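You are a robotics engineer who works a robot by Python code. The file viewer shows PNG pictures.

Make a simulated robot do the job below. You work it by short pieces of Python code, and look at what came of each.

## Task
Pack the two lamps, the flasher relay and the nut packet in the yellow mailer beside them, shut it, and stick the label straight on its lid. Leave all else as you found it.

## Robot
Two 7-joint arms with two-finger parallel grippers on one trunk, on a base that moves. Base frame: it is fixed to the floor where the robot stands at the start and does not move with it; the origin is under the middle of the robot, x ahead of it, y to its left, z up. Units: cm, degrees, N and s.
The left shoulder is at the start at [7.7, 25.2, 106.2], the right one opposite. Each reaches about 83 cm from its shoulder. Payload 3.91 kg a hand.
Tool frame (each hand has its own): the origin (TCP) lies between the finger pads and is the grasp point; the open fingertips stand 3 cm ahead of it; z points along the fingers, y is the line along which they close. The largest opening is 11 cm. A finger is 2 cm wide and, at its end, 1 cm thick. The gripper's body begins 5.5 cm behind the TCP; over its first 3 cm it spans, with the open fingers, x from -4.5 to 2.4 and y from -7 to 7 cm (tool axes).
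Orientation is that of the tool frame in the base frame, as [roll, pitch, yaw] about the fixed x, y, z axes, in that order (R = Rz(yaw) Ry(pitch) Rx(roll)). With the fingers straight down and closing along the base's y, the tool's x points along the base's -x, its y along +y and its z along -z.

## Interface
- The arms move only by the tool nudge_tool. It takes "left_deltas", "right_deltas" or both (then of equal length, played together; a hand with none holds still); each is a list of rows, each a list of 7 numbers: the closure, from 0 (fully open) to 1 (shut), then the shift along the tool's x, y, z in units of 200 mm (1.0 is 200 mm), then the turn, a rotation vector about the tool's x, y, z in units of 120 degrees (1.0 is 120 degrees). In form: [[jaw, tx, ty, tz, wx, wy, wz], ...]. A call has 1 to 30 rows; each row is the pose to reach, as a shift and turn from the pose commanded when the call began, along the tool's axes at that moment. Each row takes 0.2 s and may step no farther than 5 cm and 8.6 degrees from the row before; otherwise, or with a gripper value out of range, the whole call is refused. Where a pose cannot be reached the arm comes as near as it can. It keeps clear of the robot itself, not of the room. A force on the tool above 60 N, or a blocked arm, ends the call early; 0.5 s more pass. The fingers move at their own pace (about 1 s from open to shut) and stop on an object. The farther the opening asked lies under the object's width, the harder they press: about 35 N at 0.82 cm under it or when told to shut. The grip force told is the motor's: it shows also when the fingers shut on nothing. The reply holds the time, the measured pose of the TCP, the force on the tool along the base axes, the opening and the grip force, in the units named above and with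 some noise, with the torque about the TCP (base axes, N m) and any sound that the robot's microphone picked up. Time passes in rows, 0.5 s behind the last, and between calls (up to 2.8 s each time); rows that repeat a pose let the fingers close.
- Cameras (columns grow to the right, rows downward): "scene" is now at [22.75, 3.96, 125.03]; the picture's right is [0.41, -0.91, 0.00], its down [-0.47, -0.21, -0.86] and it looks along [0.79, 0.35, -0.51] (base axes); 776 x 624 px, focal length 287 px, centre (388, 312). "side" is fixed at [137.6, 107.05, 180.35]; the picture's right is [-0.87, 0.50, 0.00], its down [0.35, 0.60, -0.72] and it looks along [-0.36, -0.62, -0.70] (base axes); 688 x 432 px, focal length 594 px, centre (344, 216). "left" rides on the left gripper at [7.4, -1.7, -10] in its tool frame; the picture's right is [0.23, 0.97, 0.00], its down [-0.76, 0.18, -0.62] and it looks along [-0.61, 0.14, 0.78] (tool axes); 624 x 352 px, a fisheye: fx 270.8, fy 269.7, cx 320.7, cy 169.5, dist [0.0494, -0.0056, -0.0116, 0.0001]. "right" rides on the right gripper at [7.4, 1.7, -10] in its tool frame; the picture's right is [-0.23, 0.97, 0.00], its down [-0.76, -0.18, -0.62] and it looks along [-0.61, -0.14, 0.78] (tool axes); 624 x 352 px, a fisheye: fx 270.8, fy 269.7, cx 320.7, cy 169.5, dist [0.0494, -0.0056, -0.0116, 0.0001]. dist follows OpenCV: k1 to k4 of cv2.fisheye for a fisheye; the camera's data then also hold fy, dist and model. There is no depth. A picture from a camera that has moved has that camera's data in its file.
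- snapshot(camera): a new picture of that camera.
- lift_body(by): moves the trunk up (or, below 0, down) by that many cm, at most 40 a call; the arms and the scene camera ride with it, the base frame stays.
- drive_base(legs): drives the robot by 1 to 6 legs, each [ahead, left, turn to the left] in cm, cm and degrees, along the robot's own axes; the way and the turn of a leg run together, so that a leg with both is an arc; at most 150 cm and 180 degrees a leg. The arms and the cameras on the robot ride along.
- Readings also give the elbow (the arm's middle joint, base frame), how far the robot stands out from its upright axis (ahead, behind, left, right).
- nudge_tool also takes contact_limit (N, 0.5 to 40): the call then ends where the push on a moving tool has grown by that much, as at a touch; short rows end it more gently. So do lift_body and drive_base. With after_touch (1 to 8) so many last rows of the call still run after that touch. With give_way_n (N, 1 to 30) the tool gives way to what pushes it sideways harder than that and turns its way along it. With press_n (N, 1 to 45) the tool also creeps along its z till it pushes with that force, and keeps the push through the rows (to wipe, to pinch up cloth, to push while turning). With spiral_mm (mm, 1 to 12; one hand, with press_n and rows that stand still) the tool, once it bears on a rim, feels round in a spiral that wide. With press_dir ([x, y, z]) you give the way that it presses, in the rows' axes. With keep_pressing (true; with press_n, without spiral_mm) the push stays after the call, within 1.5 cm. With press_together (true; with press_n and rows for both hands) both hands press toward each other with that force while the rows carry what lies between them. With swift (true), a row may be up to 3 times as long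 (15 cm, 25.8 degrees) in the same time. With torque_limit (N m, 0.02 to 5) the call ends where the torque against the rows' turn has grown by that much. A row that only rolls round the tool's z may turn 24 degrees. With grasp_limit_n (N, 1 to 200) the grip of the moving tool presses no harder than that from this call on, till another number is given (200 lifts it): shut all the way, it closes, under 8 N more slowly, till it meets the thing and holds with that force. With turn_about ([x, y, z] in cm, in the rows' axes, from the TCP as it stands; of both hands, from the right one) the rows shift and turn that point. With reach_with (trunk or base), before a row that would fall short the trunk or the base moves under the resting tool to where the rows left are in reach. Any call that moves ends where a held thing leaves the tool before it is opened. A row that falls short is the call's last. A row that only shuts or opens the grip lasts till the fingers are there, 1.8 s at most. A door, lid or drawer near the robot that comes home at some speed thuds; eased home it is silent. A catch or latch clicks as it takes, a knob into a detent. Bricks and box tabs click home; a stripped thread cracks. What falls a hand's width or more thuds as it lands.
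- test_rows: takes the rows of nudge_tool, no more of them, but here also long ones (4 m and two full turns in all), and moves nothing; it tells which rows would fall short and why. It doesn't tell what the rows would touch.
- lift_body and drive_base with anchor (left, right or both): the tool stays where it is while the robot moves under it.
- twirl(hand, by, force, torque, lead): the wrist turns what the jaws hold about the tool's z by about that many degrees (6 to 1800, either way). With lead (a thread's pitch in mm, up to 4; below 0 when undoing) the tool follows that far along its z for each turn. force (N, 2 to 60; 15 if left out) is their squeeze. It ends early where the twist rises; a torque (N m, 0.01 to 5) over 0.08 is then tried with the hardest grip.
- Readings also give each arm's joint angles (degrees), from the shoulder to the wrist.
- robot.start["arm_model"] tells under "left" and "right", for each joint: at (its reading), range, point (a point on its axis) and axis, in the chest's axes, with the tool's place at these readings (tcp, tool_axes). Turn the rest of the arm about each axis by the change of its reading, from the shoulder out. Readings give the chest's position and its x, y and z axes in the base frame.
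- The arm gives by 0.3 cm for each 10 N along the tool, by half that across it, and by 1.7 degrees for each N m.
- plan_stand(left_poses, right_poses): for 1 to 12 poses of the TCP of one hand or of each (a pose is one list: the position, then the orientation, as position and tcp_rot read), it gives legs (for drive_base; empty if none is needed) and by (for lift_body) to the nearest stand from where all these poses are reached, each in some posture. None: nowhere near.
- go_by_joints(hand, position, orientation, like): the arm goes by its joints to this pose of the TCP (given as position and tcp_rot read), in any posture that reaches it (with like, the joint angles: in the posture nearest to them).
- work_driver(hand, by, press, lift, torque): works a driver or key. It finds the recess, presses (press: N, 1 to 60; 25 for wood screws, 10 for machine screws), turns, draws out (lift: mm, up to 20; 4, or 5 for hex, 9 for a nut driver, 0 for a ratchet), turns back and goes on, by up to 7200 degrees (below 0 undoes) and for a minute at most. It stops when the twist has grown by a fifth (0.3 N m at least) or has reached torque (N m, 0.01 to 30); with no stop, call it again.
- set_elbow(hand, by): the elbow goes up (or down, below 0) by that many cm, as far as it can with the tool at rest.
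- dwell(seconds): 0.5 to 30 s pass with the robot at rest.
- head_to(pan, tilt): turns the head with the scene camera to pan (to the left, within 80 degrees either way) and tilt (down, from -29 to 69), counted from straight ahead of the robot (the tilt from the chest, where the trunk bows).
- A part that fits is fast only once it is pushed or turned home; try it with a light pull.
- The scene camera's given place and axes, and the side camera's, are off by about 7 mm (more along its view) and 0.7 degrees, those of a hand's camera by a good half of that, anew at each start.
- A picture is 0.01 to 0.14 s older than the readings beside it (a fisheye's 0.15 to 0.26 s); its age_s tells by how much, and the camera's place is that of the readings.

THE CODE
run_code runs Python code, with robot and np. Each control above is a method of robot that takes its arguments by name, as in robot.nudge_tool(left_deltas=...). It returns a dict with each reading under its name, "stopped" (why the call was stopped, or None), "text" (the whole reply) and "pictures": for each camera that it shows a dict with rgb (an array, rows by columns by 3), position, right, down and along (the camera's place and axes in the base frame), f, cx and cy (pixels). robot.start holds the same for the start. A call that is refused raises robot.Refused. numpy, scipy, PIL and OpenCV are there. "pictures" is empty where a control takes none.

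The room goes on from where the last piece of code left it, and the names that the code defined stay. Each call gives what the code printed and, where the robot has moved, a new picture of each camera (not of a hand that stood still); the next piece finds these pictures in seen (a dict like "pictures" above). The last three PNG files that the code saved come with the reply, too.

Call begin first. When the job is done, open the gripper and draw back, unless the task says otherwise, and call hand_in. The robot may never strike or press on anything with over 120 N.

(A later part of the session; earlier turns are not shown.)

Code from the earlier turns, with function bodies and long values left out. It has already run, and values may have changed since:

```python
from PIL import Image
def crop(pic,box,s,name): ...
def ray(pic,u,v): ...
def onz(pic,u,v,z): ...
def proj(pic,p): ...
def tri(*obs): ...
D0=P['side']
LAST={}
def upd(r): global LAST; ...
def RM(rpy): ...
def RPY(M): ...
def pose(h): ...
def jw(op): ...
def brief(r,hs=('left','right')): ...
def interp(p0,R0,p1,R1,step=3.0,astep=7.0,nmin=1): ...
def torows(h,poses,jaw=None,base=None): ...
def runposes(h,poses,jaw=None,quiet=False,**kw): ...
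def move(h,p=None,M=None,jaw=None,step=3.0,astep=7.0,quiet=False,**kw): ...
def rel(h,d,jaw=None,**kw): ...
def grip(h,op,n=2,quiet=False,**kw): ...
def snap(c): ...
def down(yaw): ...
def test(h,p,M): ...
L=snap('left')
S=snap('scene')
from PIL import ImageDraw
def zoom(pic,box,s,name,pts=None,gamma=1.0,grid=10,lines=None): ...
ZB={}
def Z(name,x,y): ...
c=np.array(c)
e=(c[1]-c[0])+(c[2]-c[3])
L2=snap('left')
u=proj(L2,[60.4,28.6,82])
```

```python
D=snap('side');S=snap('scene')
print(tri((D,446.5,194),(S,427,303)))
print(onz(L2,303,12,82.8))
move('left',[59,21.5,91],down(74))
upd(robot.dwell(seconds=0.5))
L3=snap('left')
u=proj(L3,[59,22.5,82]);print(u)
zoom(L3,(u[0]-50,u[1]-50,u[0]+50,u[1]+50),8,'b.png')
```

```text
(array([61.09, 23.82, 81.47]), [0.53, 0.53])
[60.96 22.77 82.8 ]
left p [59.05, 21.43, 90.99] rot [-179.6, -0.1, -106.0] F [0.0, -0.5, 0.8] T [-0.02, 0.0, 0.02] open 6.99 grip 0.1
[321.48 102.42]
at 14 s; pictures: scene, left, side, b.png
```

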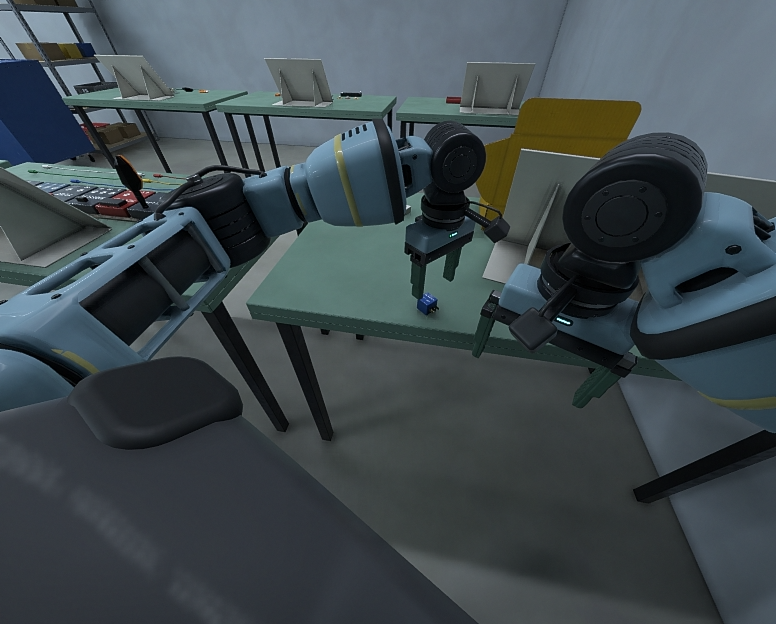

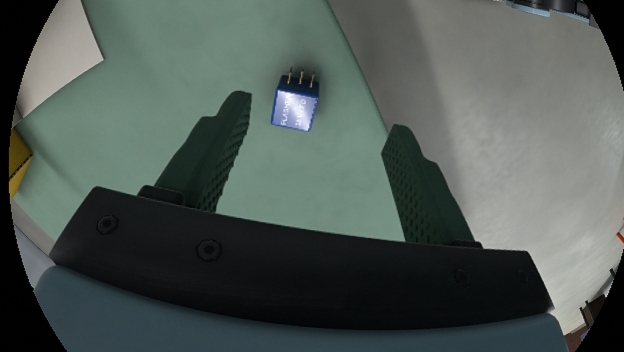

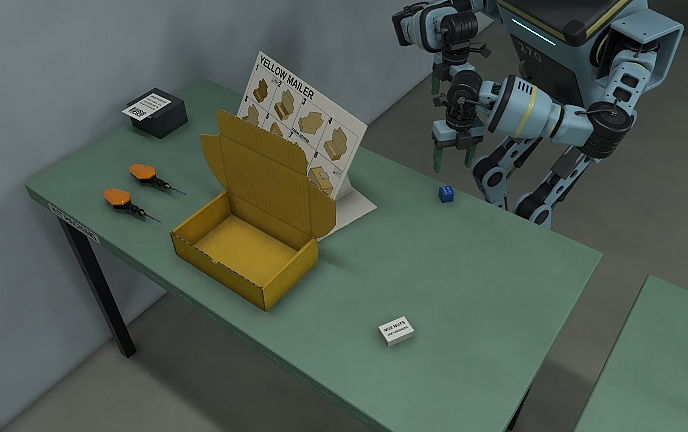

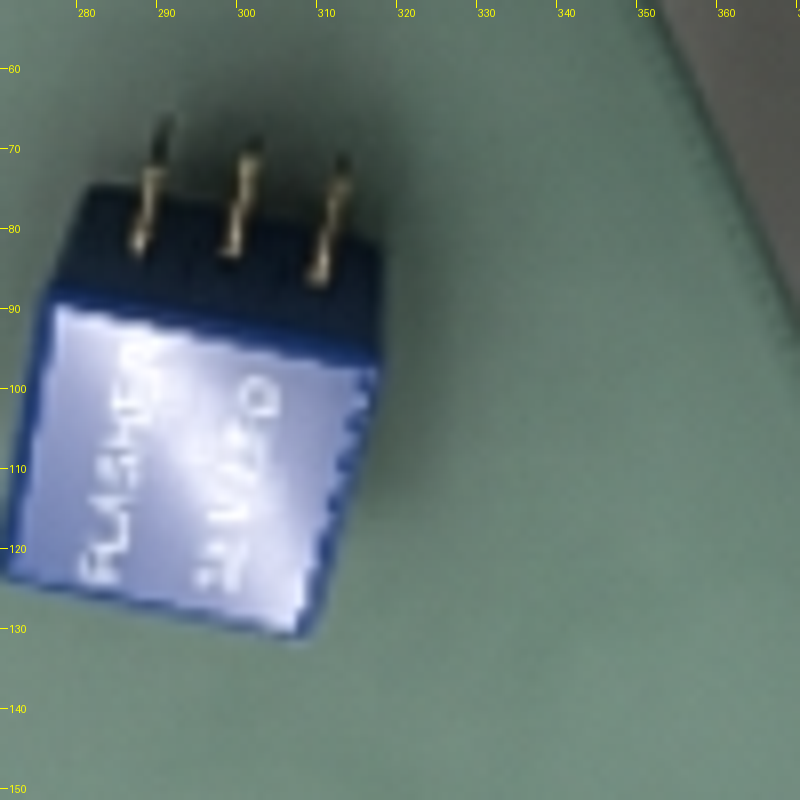

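```python
c=np.array([onz(*Z('b.png',*a),82.8) for a in [(47,290),(383,360),(310,643),(-3,580)]]);print(c,c.mean(0))
e=(c[3]-c[0])+(c[2]-c[1]);yaw=np.degrees(np.arctan2(e[1],e[0]));print(yaw)
m=c.mean(0)
move('left',[m[0],m[1],87.5],down(yaw))
upd(robot.dwell(seconds=0.5))
L4=snap('left');zoom(L4,(200,60,440,240),4,'b.png',pts=c,grid=20)
```

```text
[[62.14 20.78 82.8 ]
 [59.18 21.66 82.8 ]
 [60.06 24.61 82.8 ]
 [63.03 23.72 82.8 ]] [61.1  22.69 82.8 ]
73.3286506127142
left p [61.03, 22.75, 87.59] rot [179.8, 0.1, -106.5] F [0.0, 0.4, 0.2] T [0.01, 0.02, 0.0] open 6.99 grip 0.0
at 15 s; pictures: scene, left, side, b.png
```

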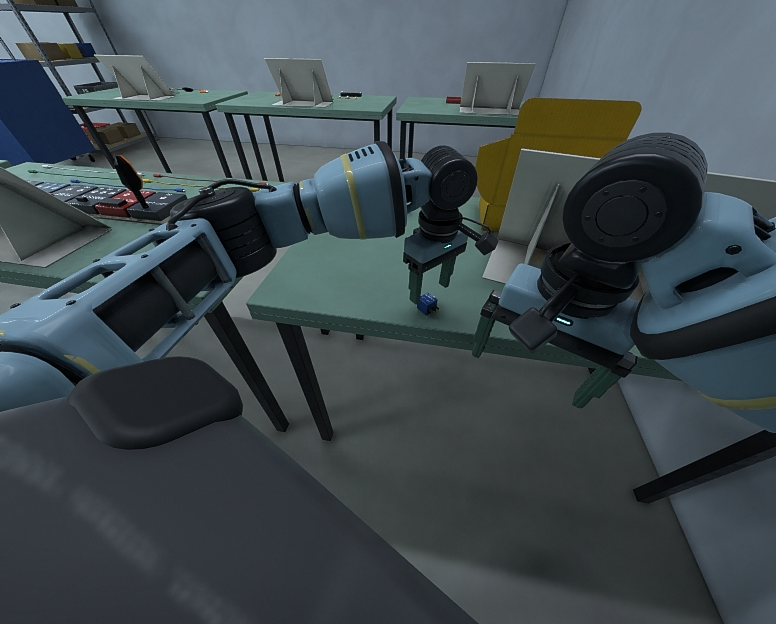

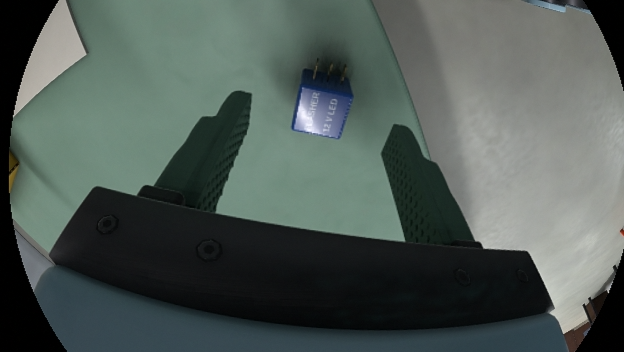

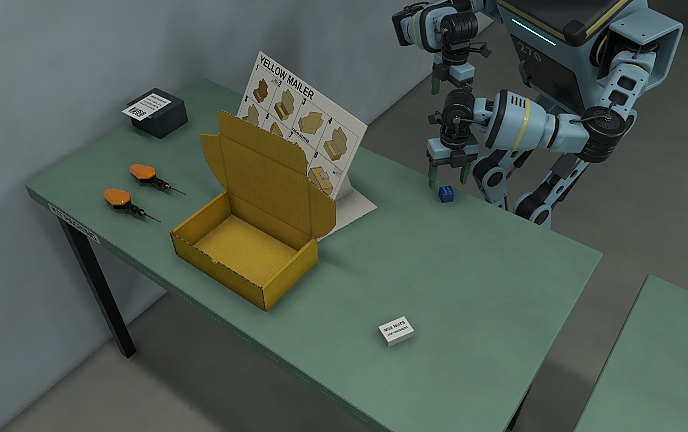

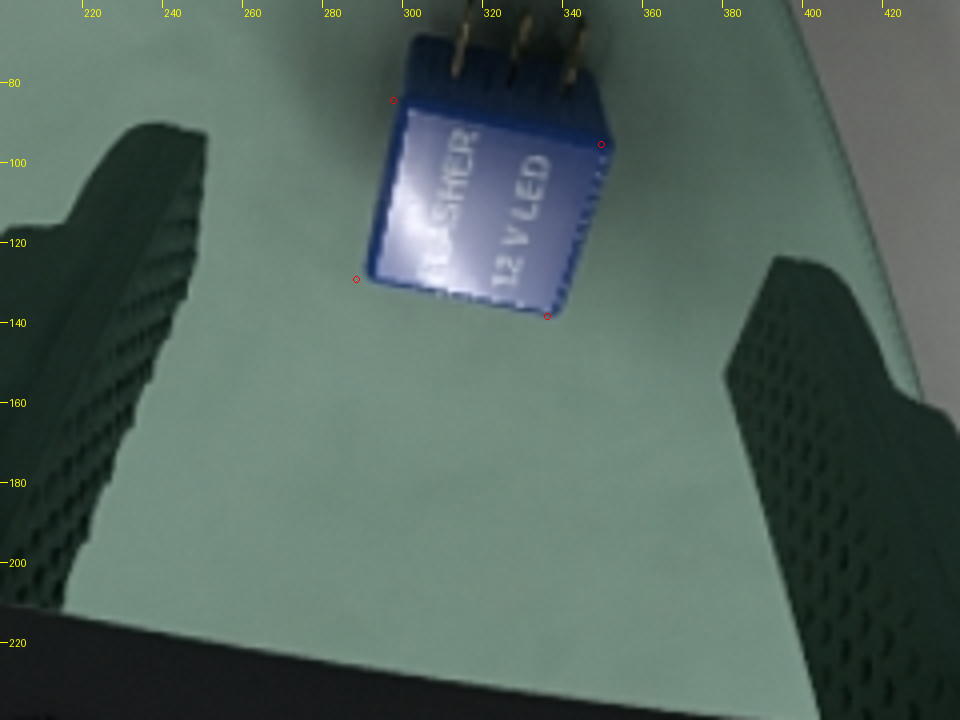

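```python
p,M=pose('left')
move('left',[p[0],p[1],84.3],M)
r=move('left',[p[0],p[1],81.5],M,step=0.2,contact_limit=3)
print(r['text'][:400])
upd(robot.dwell(seconds=0.6));brief(LAST,('left',))
```

```text
left p [61.06, 22.78, 84.27] rot [179.8, 0.1, -106.5] F [0.0, -0.2, 0.1] T [0.01, 0.0, -0.01] open 6.99 grip 0.1
STOPPED: stopped in row 9 (left hand): the force on the tool changed by as much as was asked; the commanded pose now lies on the row's line, as far along as the tool got
left p [60.98, 22.75, 82.99] rot [179.9, 0.1, -106.5] F [-0.4, -0.3, 0.3] T [-0.02, 0.01, 0.02] open 6.98 grip 0.1
t: 17.9
left_position: [60.98, 22.75, 82.99]
left_tcp_rot: [179.9, 0.1, -106.5]
left_contact_force: [-0.4, -0.3, 0.3]
left_wrist_torque: [-0.02, 0.01, 0.02]
left_opening: 6.98
left_grip_force: 0.1
left_joint angles: [111.0, 34.1, -77.6, 78.3, 79.4, -93.9, 116.2]
left_elbow: [36.67, 41.48, 100.6]
right_position: [46.61, 2.48, 94.77]
right_tcp_rot: [179.9, 0.0, 180.0]
right_contact_force: [-0.5, 0.9
left p [60.99, 22.74, 82.99] rot [179.9, 0.1, -106.5] F [0.3, 0.5, 0.4] T [-0.01, -0.02, -0.01] open 6.99 grip 0.1
at 18 s; pictures: scene, left, side
```

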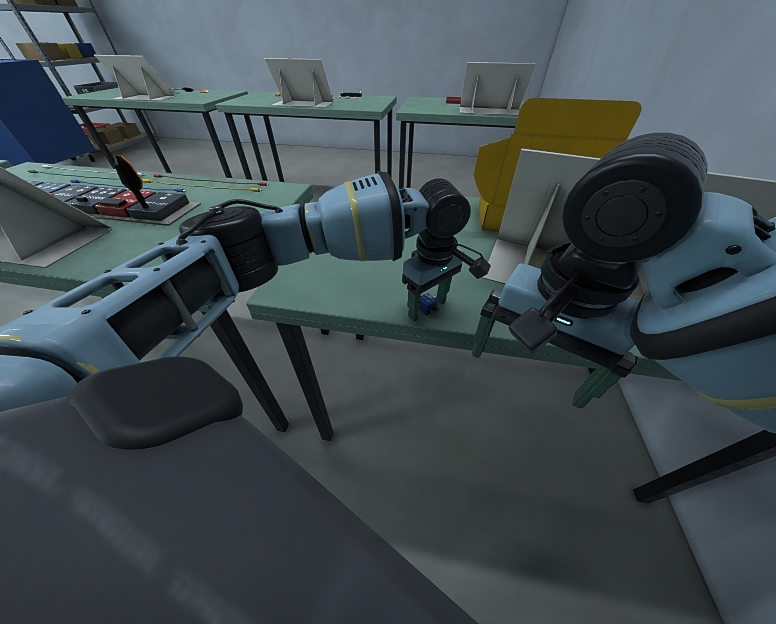

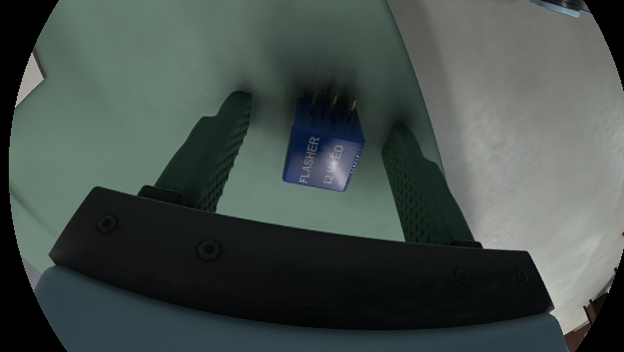

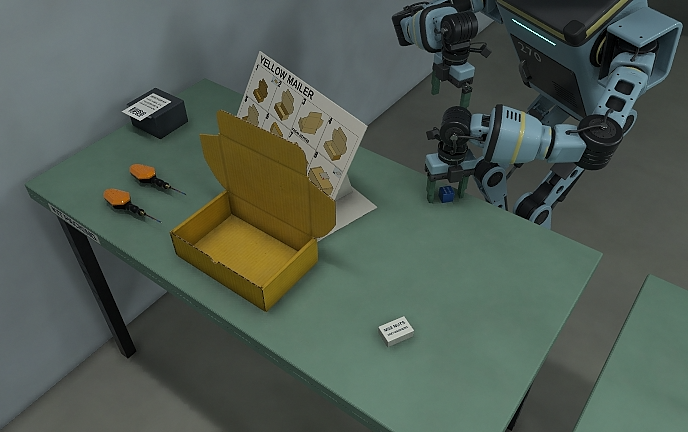

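```python
zt=80.0
p,M=pose('left')
move('left',p+np.array([0,0,0.4])+M[:,1]*0.2,M)
grip('left',0,n=3,grasp_limit_n=20)
rel('left',[0,0,12])
print(LAST['stands out'])
```

```text
left p [60.78, 22.94, 83.42] rot [179.9, 0.1, -106.5] F [0.2, 1.4, 0.4] T [0.01, 0.02, 0.02] open 6.99 grip 0.1
left p [60.78, 22.95, 83.42] rot [179.9, 0.1, -106.5] F [-0.4, 0.1, 0.7] T [0.03, 0.01, 0.0] open 2.95 grip 20.3
left p [60.71, 22.83, 95.39] rot [179.9, 0.2, -106.5] F [0.0, 0.4, 0.2] T [0.02, 0.03, 0.0] open 2.95 grip 20.6
[66.8, 31.2, 48.7, 32.2]
at 23 s; pictures: scene, left, side
```

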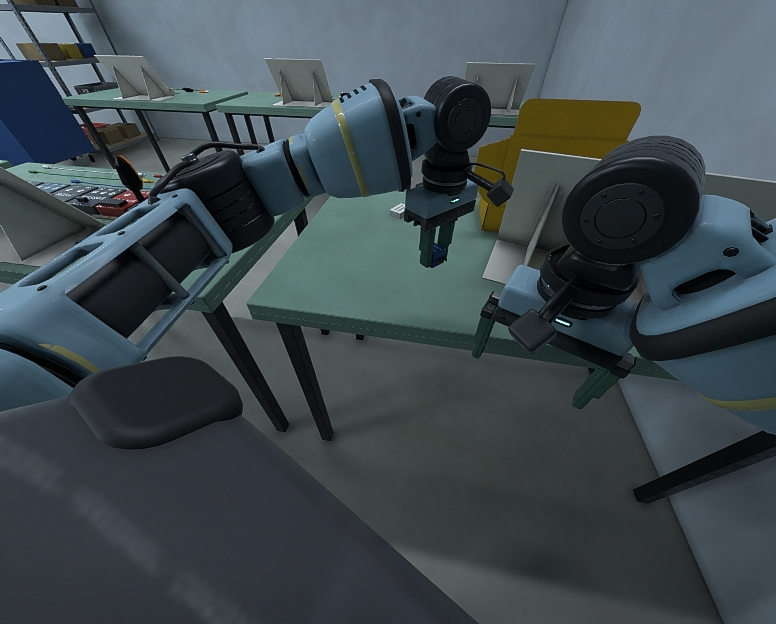

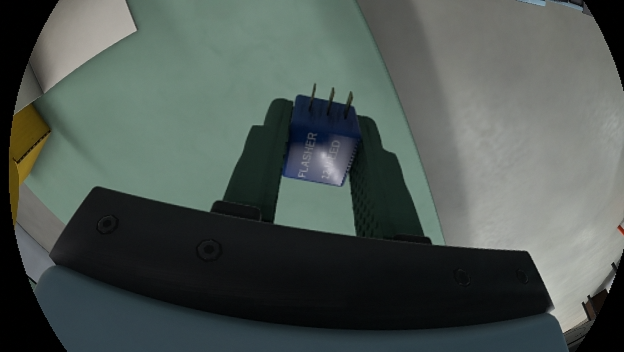

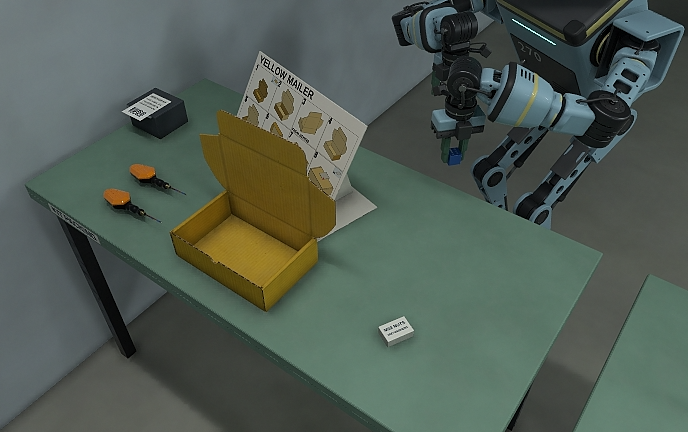

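```python
move('right',[40,-16,97],down(10))
move('left',[42,16,97],down(0))
print(LAST['stands out'],LAST['left_elbow'],LAST['right_elbow'])
r=upd(robot.lift_body(by=15));print(r['text'])
```

```text
right p [39.93, -16.01, 96.93] rot [-180.0, -0.2, -170.2] F [0.1, 0.3, -0.2] T [0.0, 0.0, 0.01] open 11.0 grip 0.2
left p [42.05, 16.1, 96.86] rot [179.8, -0.2, 179.6] F [-0.1, -0.1, -0.1] T [0.03, 0.01, 0.0] open 2.95 grip 20.5
[46.6, 31.3, 52.0, 52.4] [34.82, 45.17, 108.76] [34.33, -45.25, 108.75]
t: 29.7
left_position: [42.04, 16.04, 112.02]
left_tcp_rot: [179.9, 0.2, 179.8]
left_contact_force: [0.8, -0.2, -0.2]
left_wrist_torque: [-0.01, 0.04, 0.0]
left_opening: 2.95
left_grip_force: 20.1
left_joint angles: [102.0, 36.5, -64.2, 113.1, 93.9, -112.2, 76.0]
left_elbow: [32.46, 42.99, 119.38]
right_position: [39.86, -16.08, 111.96]
right_tcp_rot: [179.9, -0.1, -170.2]
right_contact_force: [-0.2, -0.7, -0.5]
right_wrist_torque: [-0.01, -0.02, 0.02]
right_opening: 11.0
right_grip_force: 0.1
right_joint angles: [102.5, 38.0, -64.6, 117.3, 96.4, -111.4, 69.9]
right_elbow: [31.97, -43.32, 119.51]
trunk travel left (down, up): [-46.4, 5.0]
robot x, y, heading: [0.1, 0.06, 0.3]
stands out: [46.6, 28.0, 50.2, 50.9]
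chest position: [2.18, -0.07, 121.53]
chest axes: [[0.9497, 0.0, -0.3131], [0.0, 1.0, 0.0], [0.3131, 0.0, 0.9497]]
head pan, tilt: [35.1, 44.9]
at 30 s; pictures: scene, right, left, side
```

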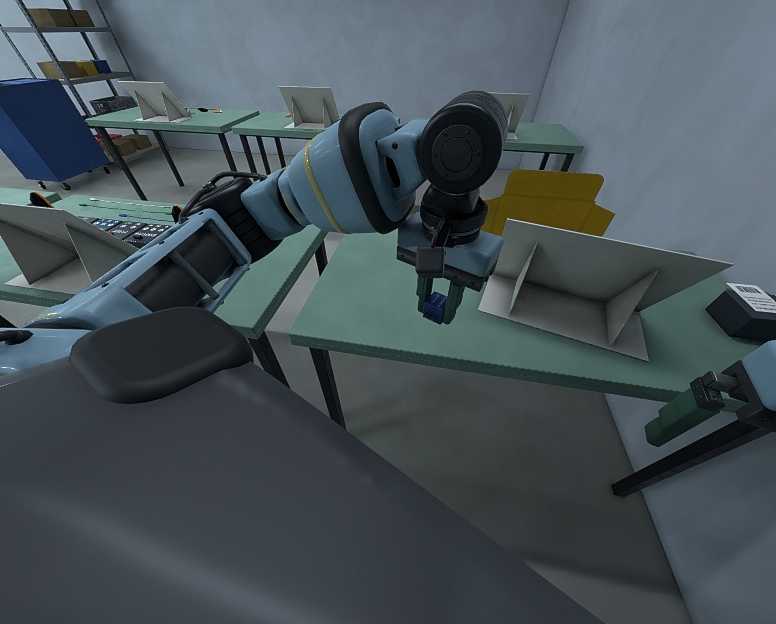

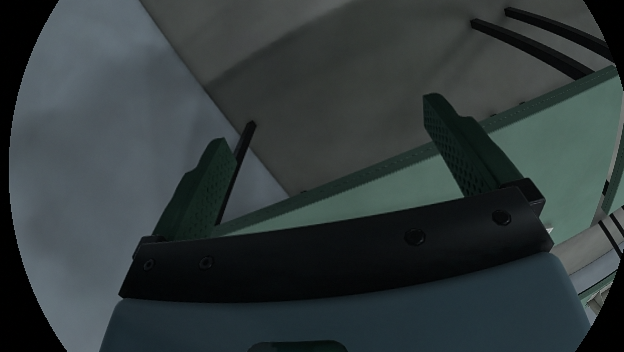

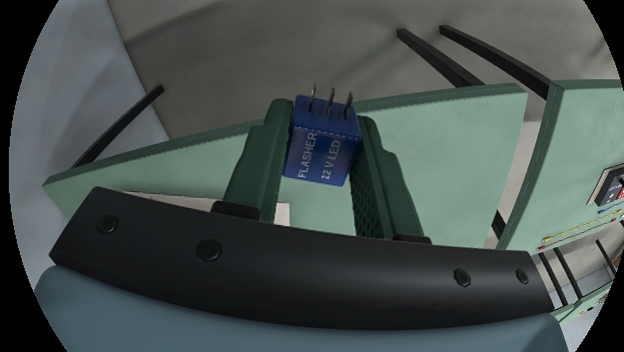

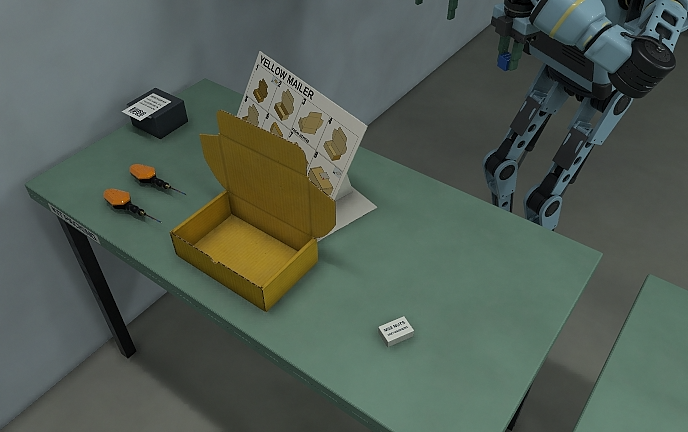

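```python
TH=24.3
A=np.array([np.cos(np.radians(TH)),np.sin(np.radians(TH)),0]);B=np.array([-A[1],A[0],0]);ZZ=np.array([0,0,1.])
def ab(p): return np.array([p[0]*A[0]+p[1]*A[1],p[0]*B[0]+p[1]*B[1]]+list(p[2:]))
def W(a,b,z): return A*a+B*b+ZZ*z
def where():
    x,y,h=LAST['robot x, y, heading'];print('robot',x,y,h,'ab',ab([x,y]),'rel heading',h-TH,'stands',LAST['stands out'])
def drive(legs,**kw):
    r=upd(robot.drive_base(legs=legs,**kw))
    if r['stopped']: print('STOPPED',r['stopped'])
    where(); return r
def goto(a,b,hd=None,**kw):
    # straight translation (no turn) then turn on spot
    x,y,h=LAST['robot x, y, heading']
    d=W(a,b,0)[:2]-np.array([x,y]);c,s=np.cos(np.radians(h)),np.sin(np.radians(h))
    f,l=c*d[0]+s*d[1],-s*d[0]+c*d[1]
    n=int(np.ceil(np.hypot(f,l)/140))
    legs=[[float(f/n),float(l/n),0.]]*n
    if hd is not None:
        t=(hd+TH-h+180)%360-180
        if abs(t)>0.3: legs=legs+[[0,0,float(t)]]
    return drive(legs,**kw)
drive([[0,0,114]])
upd(robot.head_to(pan=0,tilt=25))
```

```text
robot -0.22 0.21 114.6 ab [-0.11  0.28] rel heading 90.3 stands [46.5, 28.0, 50.1, 50.9]
at 36 s; pictures: scene, right, left, side
```

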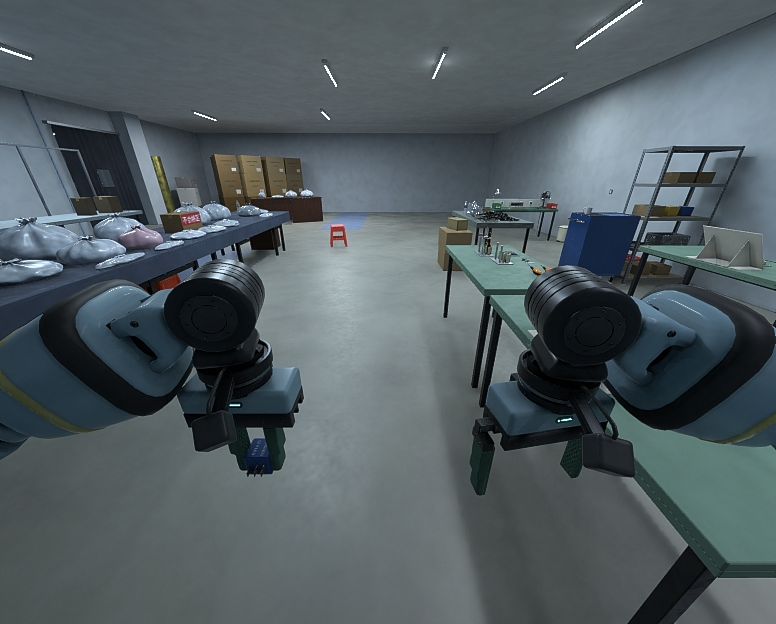

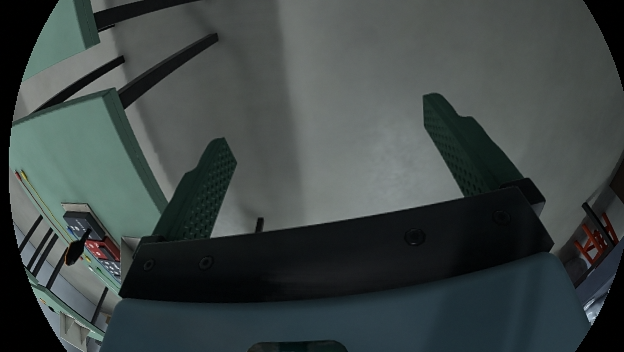

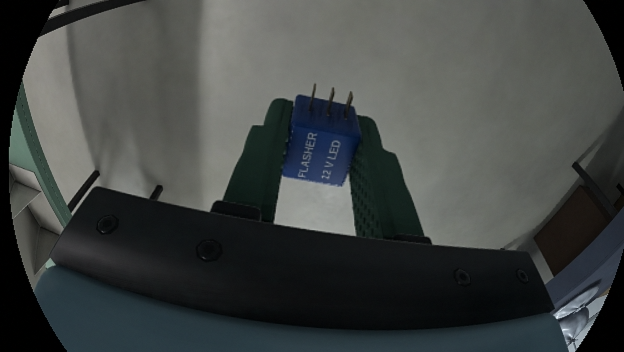

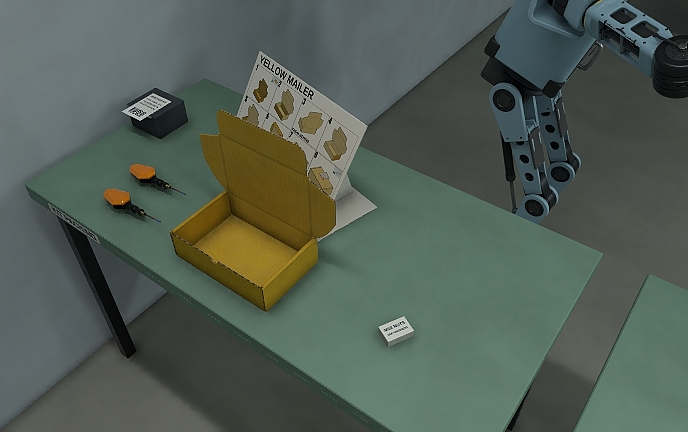

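```python
S=seen['scene']
for n,(u,v,z) in dict(lt=(290,212,80),lt2=(150,255,80),t3=(445,245,80),t3leg=(446,318,0),box=(441,270,0),box2=(470,272,0),stool=(331,247,0),cab=(590,290,10)).items(): print(n,ab(onz(S,u,v,z)))
goto(-20,270)
upd(robot.head_to(pan=-35,tilt=25))
```

```text
lt [-200.77  626.2    80.  ]
lt2 [-212.59  268.32   80.  ]
t3 [ 56.73 311.67  80.  ]
t3leg [ 63.48 305.52   0.  ]
box [ 88.05 490.9    0.  ]
box2 [134.56 479.61   0.  ]
stool [-132.82  670.29    0.  ]
cab [261.06 368.6   10.  ]
robot -129.4 236.92 114.7 ab [-20.44 269.18] rel heading 90.4 stands [46.6, 28.0, 50.2, 50.9]
at 51 s; pictures: scene, right, left, side
```

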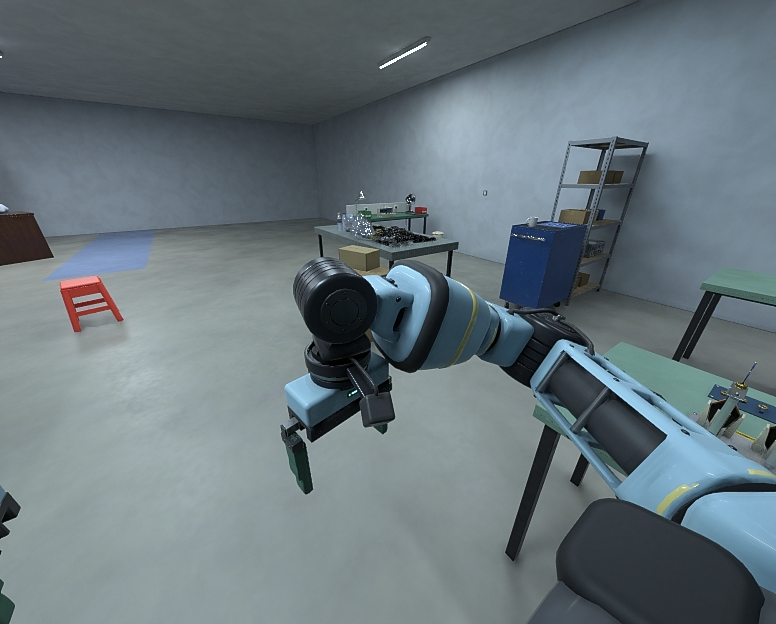

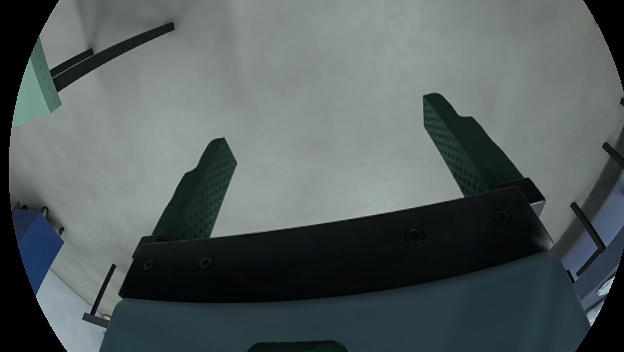

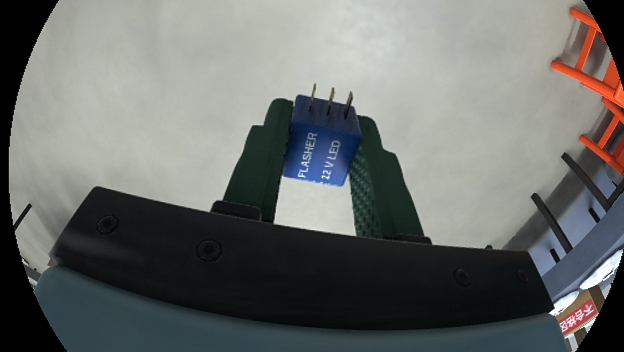

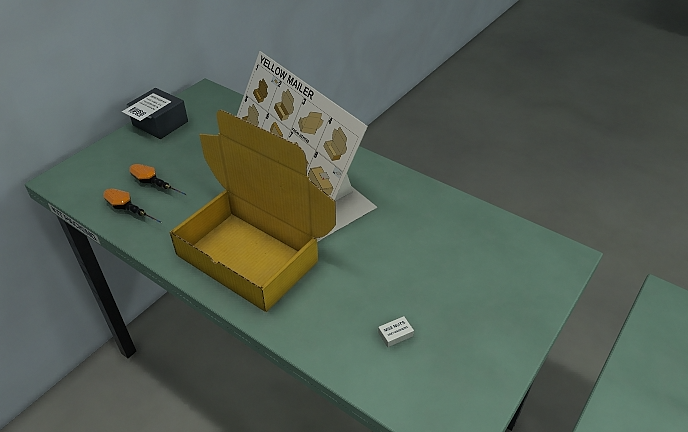

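```python
S=seen['scene']
for n,(u,v,z) in dict(t3=(621,342,80),t3b=(533,410,80),t3leg=(512,559,0),cab=(503,309,0),cab2=(540,322,0),r2=(701,283,80),gt=(391,250,80),gt2=(459,243,80)).items(): print(n,ab(onz(S,u,v,z)))
goto(-15,385,0)
upd(robot.head_to(pan=0,tilt=25))
```

```text
t3 [123.21 314.49  80.  ]
t3b [ 56.57 313.34  80.  ]
t3leg [ 63.21 308.34   0.  ]
cab [275.13 464.33   0.  ]
cab2 [278.72 420.38   0.  ]
r2 [253.06 315.36  80.  ]
gt [140.99 506.86  80.  ]
gt2 [218.58 493.01  80.  ]
robot -171.74 343.69 23.8 ab [-15.09 383.91] rel heading -0.5 stands [46.5, 28.0, 50.1, 50.9]
at 62 s; pictures: scene, right, left, side
```

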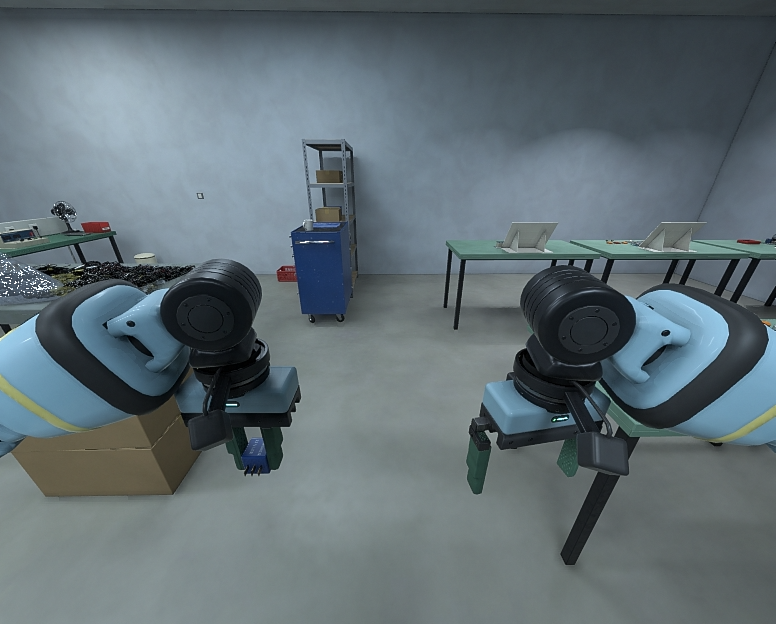

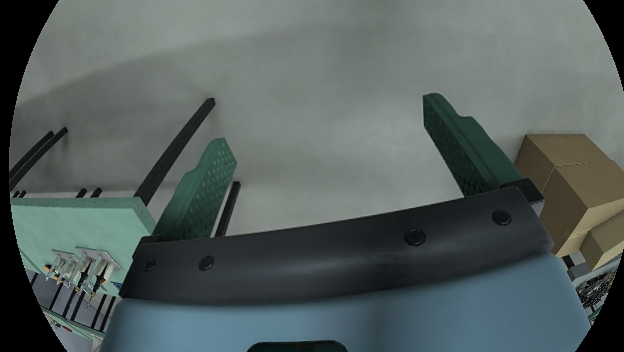

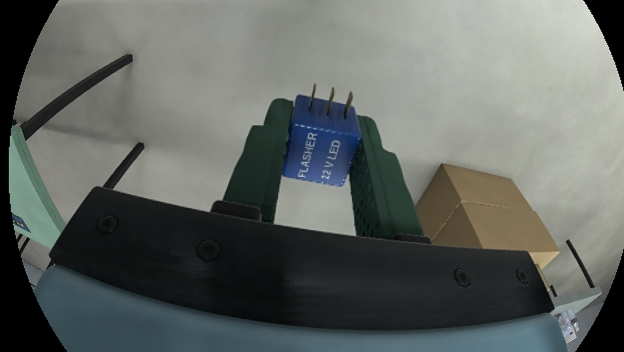

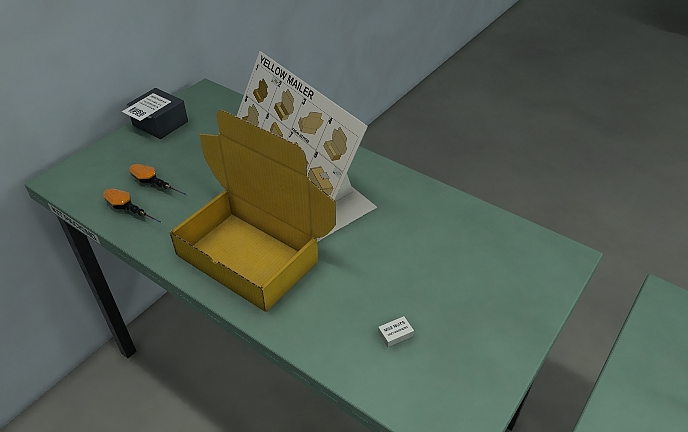

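```python
S=seen['scene']
for n,(u,v,z) in dict(box=(173,494,0),box2=(200,450,0),t3leg=(570,564,0),cab=(341,322,0),r2leg=(456,329,0)).items(): print(n,ab(onz(S,u,v,z)))
goto(186,390,-90)
```

```text
box [ 93.51 489.68   0.  ]
box2 [118.9  491.14   0.  ]
t3leg [ 63.39 309.66   0.  ]
cab [280.44 432.55   0.  ]
r2leg [263.33 311.06   0.  ]
robot 9.23 433.08 -65.5 ab [186.63 390.91] rel heading -89.8 stands [46.5, 28.0, 50.2, 50.9]
at 76 s; pictures: scene, right, left, side
```

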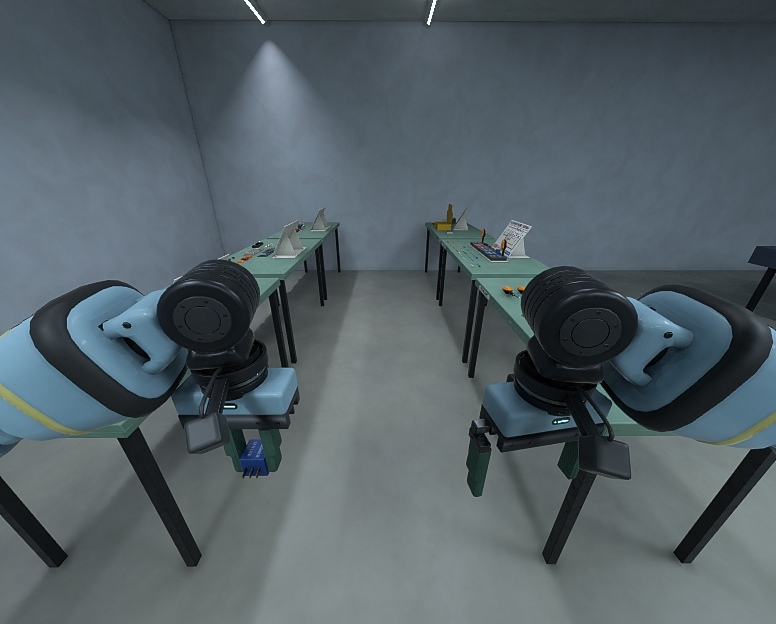

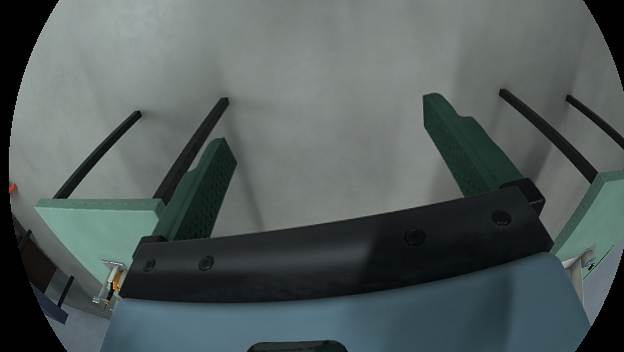

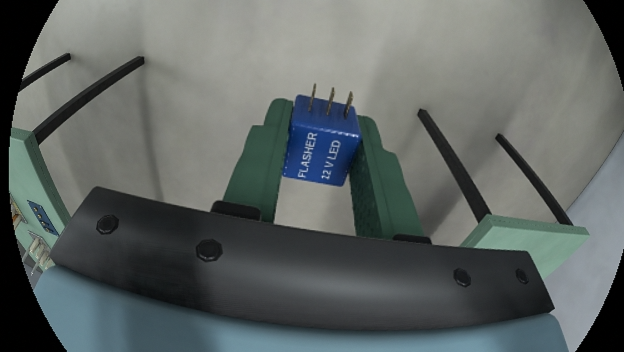

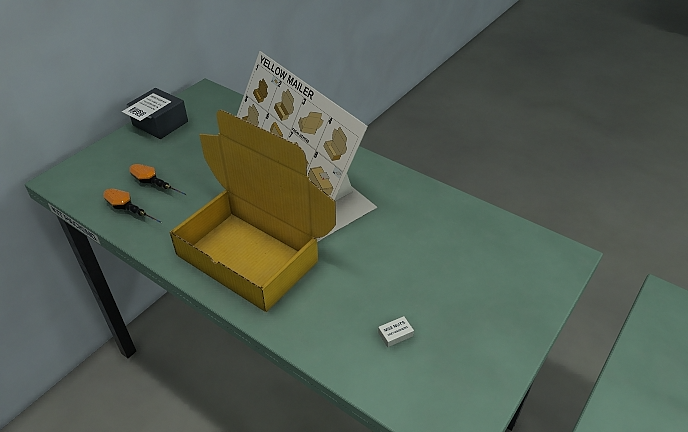

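```python
S=seen['scene']
for n,(u,v,z) in dict(l=(193,566,0),r=(550,563,0),l2=(339,272,0),r2=(426,272,0)).items(): print(n,ab(onz(S,u,v,z)))
for n,(u,v) in dict(fl=(265,289),fr=(171,233),br=(227,191),bl=(317,239)).items(): print(n,ab(onz(D0,u,v,86.5)))
goto(189,190,-90)
goto(189,0,-90)
```

```text
l [265.18 312.11   0.  ]
r [120.66 311.03   0.  ]
l2 [268.42 -87.82   0.  ]
r2 [123.38 -87.95   0.  ]
fl [117.51 -16.37  86.5 ]
fr [117.81 -43.64  86.5 ]
br [100.44 -43.39  86.5 ]
bl [100.35 -16.42  86.5 ]
robot 92.5 249.18 -66.3 ab [186.85 189.04] rel heading -90.6 stands [46.6, 28.0, 50.1, 50.9]
robot 172.49 78.43 -65.9 ab [189.48   0.5 ] rel heading -90.2 stands [46.5, 28.0, 50.1, 50.9]
at 97 s; pictures: scene, right, left, side
```

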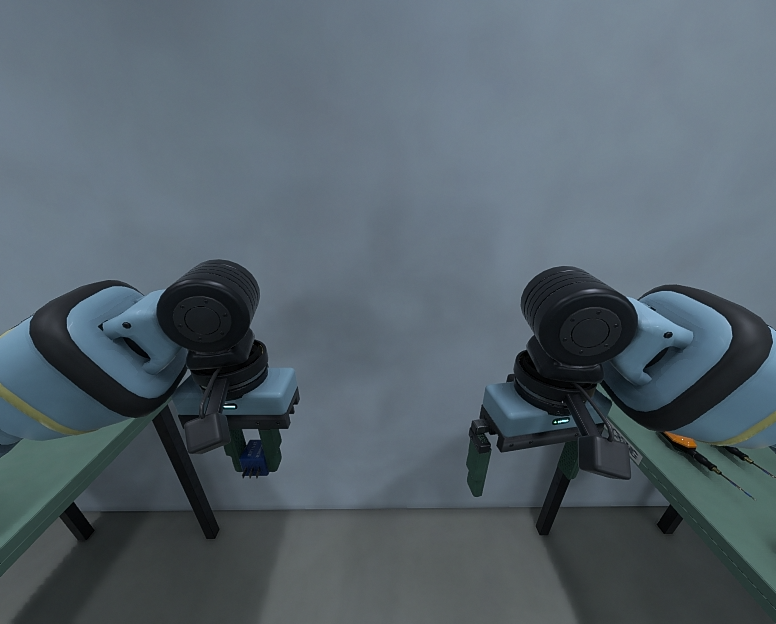

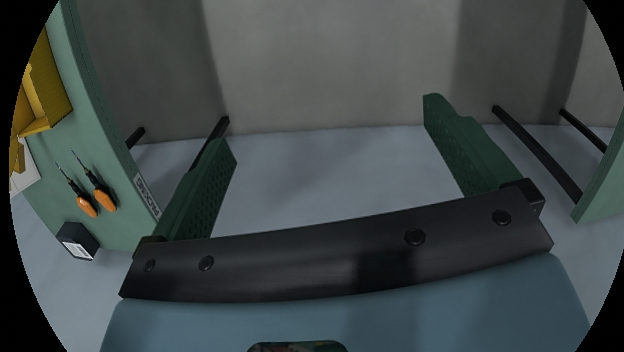

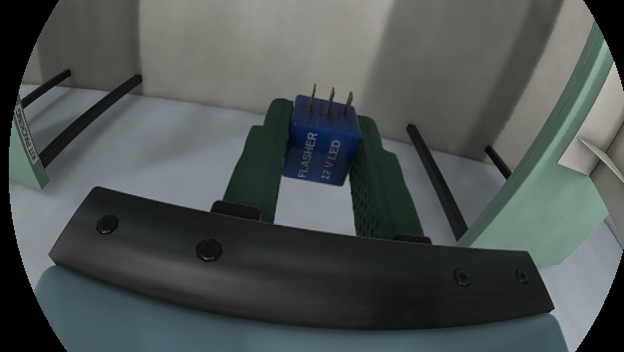

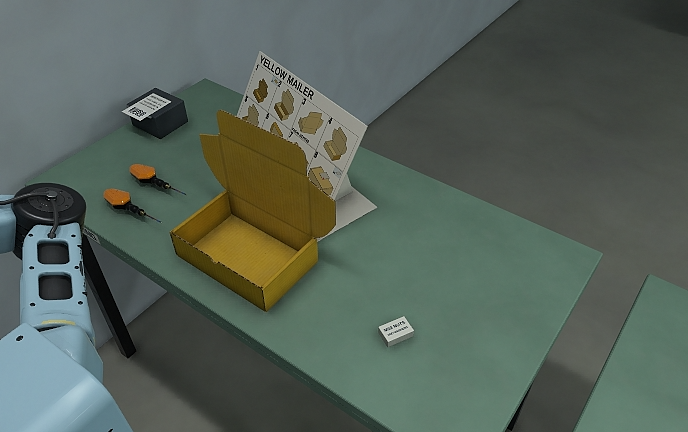

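```python
S=seen['scene']
for n,(u,v,z) in dict(w=(300,510,0),w2=(480,508,0)).items(): print(n,ab(onz(S,u,v,z)))
goto(189,-25,-180)
upd(robot.head_to(pan=0,tilt=35))
```

```text
w [229.93 -99.61   0.  ]
w2 [ 144.78 -100.13    0.  ]
robot 181.76 54.83 -154.4 ab [188.22 -24.82] rel heading -178.70000000000002 stands [46.5, 28.0, 50.1, 51.0]
at 103 s; pictures: scene, right, left, side
```

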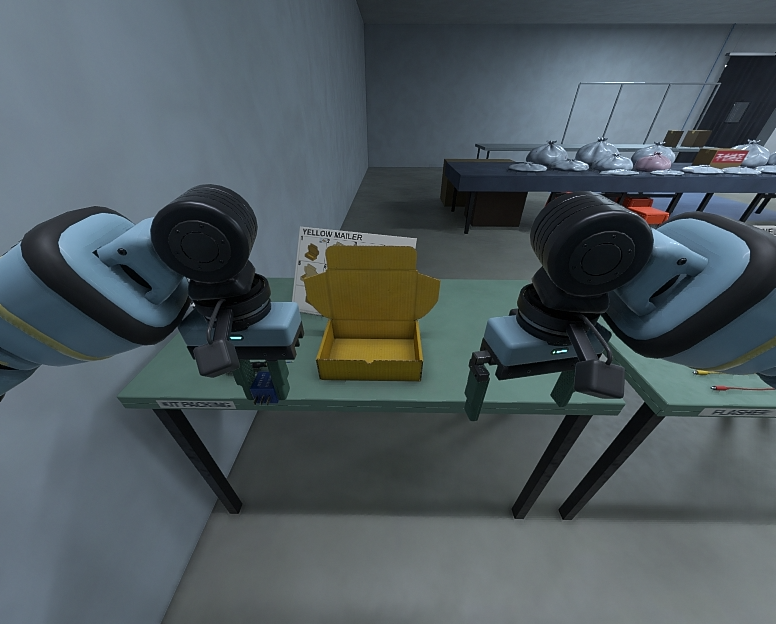

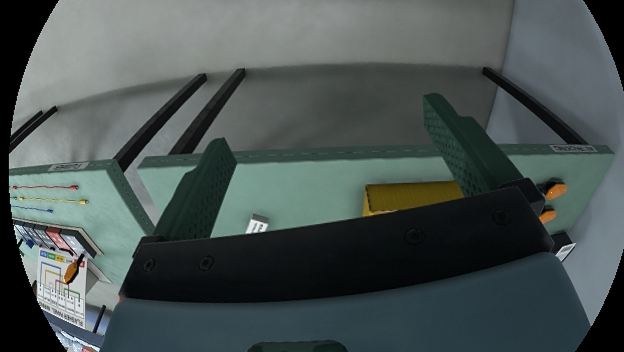

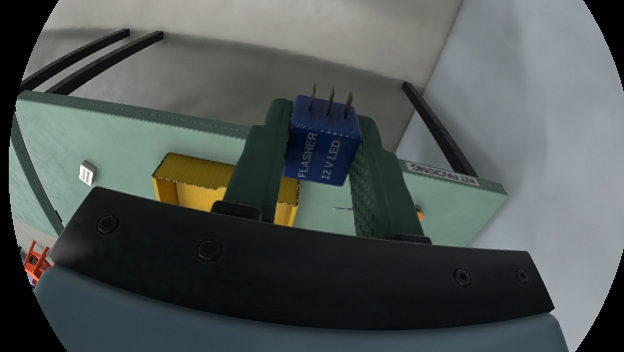

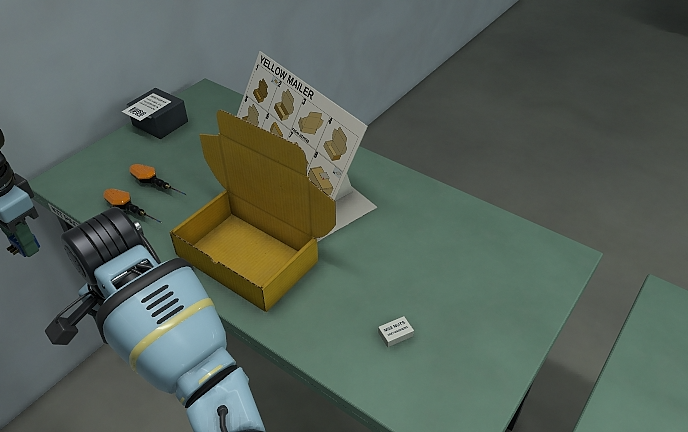

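```python
goto(163,-30,-180)
upd(robot.head_to(pan=0,tilt=40))
S=snap('scene')
zoom(S,(260,170,500,410),5,'a.png',grid=20)
```

```text
robot 160.86 40.25 -155.7 ab [163.17 -29.51] rel heading -180.0 stands [46.6, 28.0, 50.1, 50.9]
at 107 s; pictures: scene, right, left, side, a.png
```

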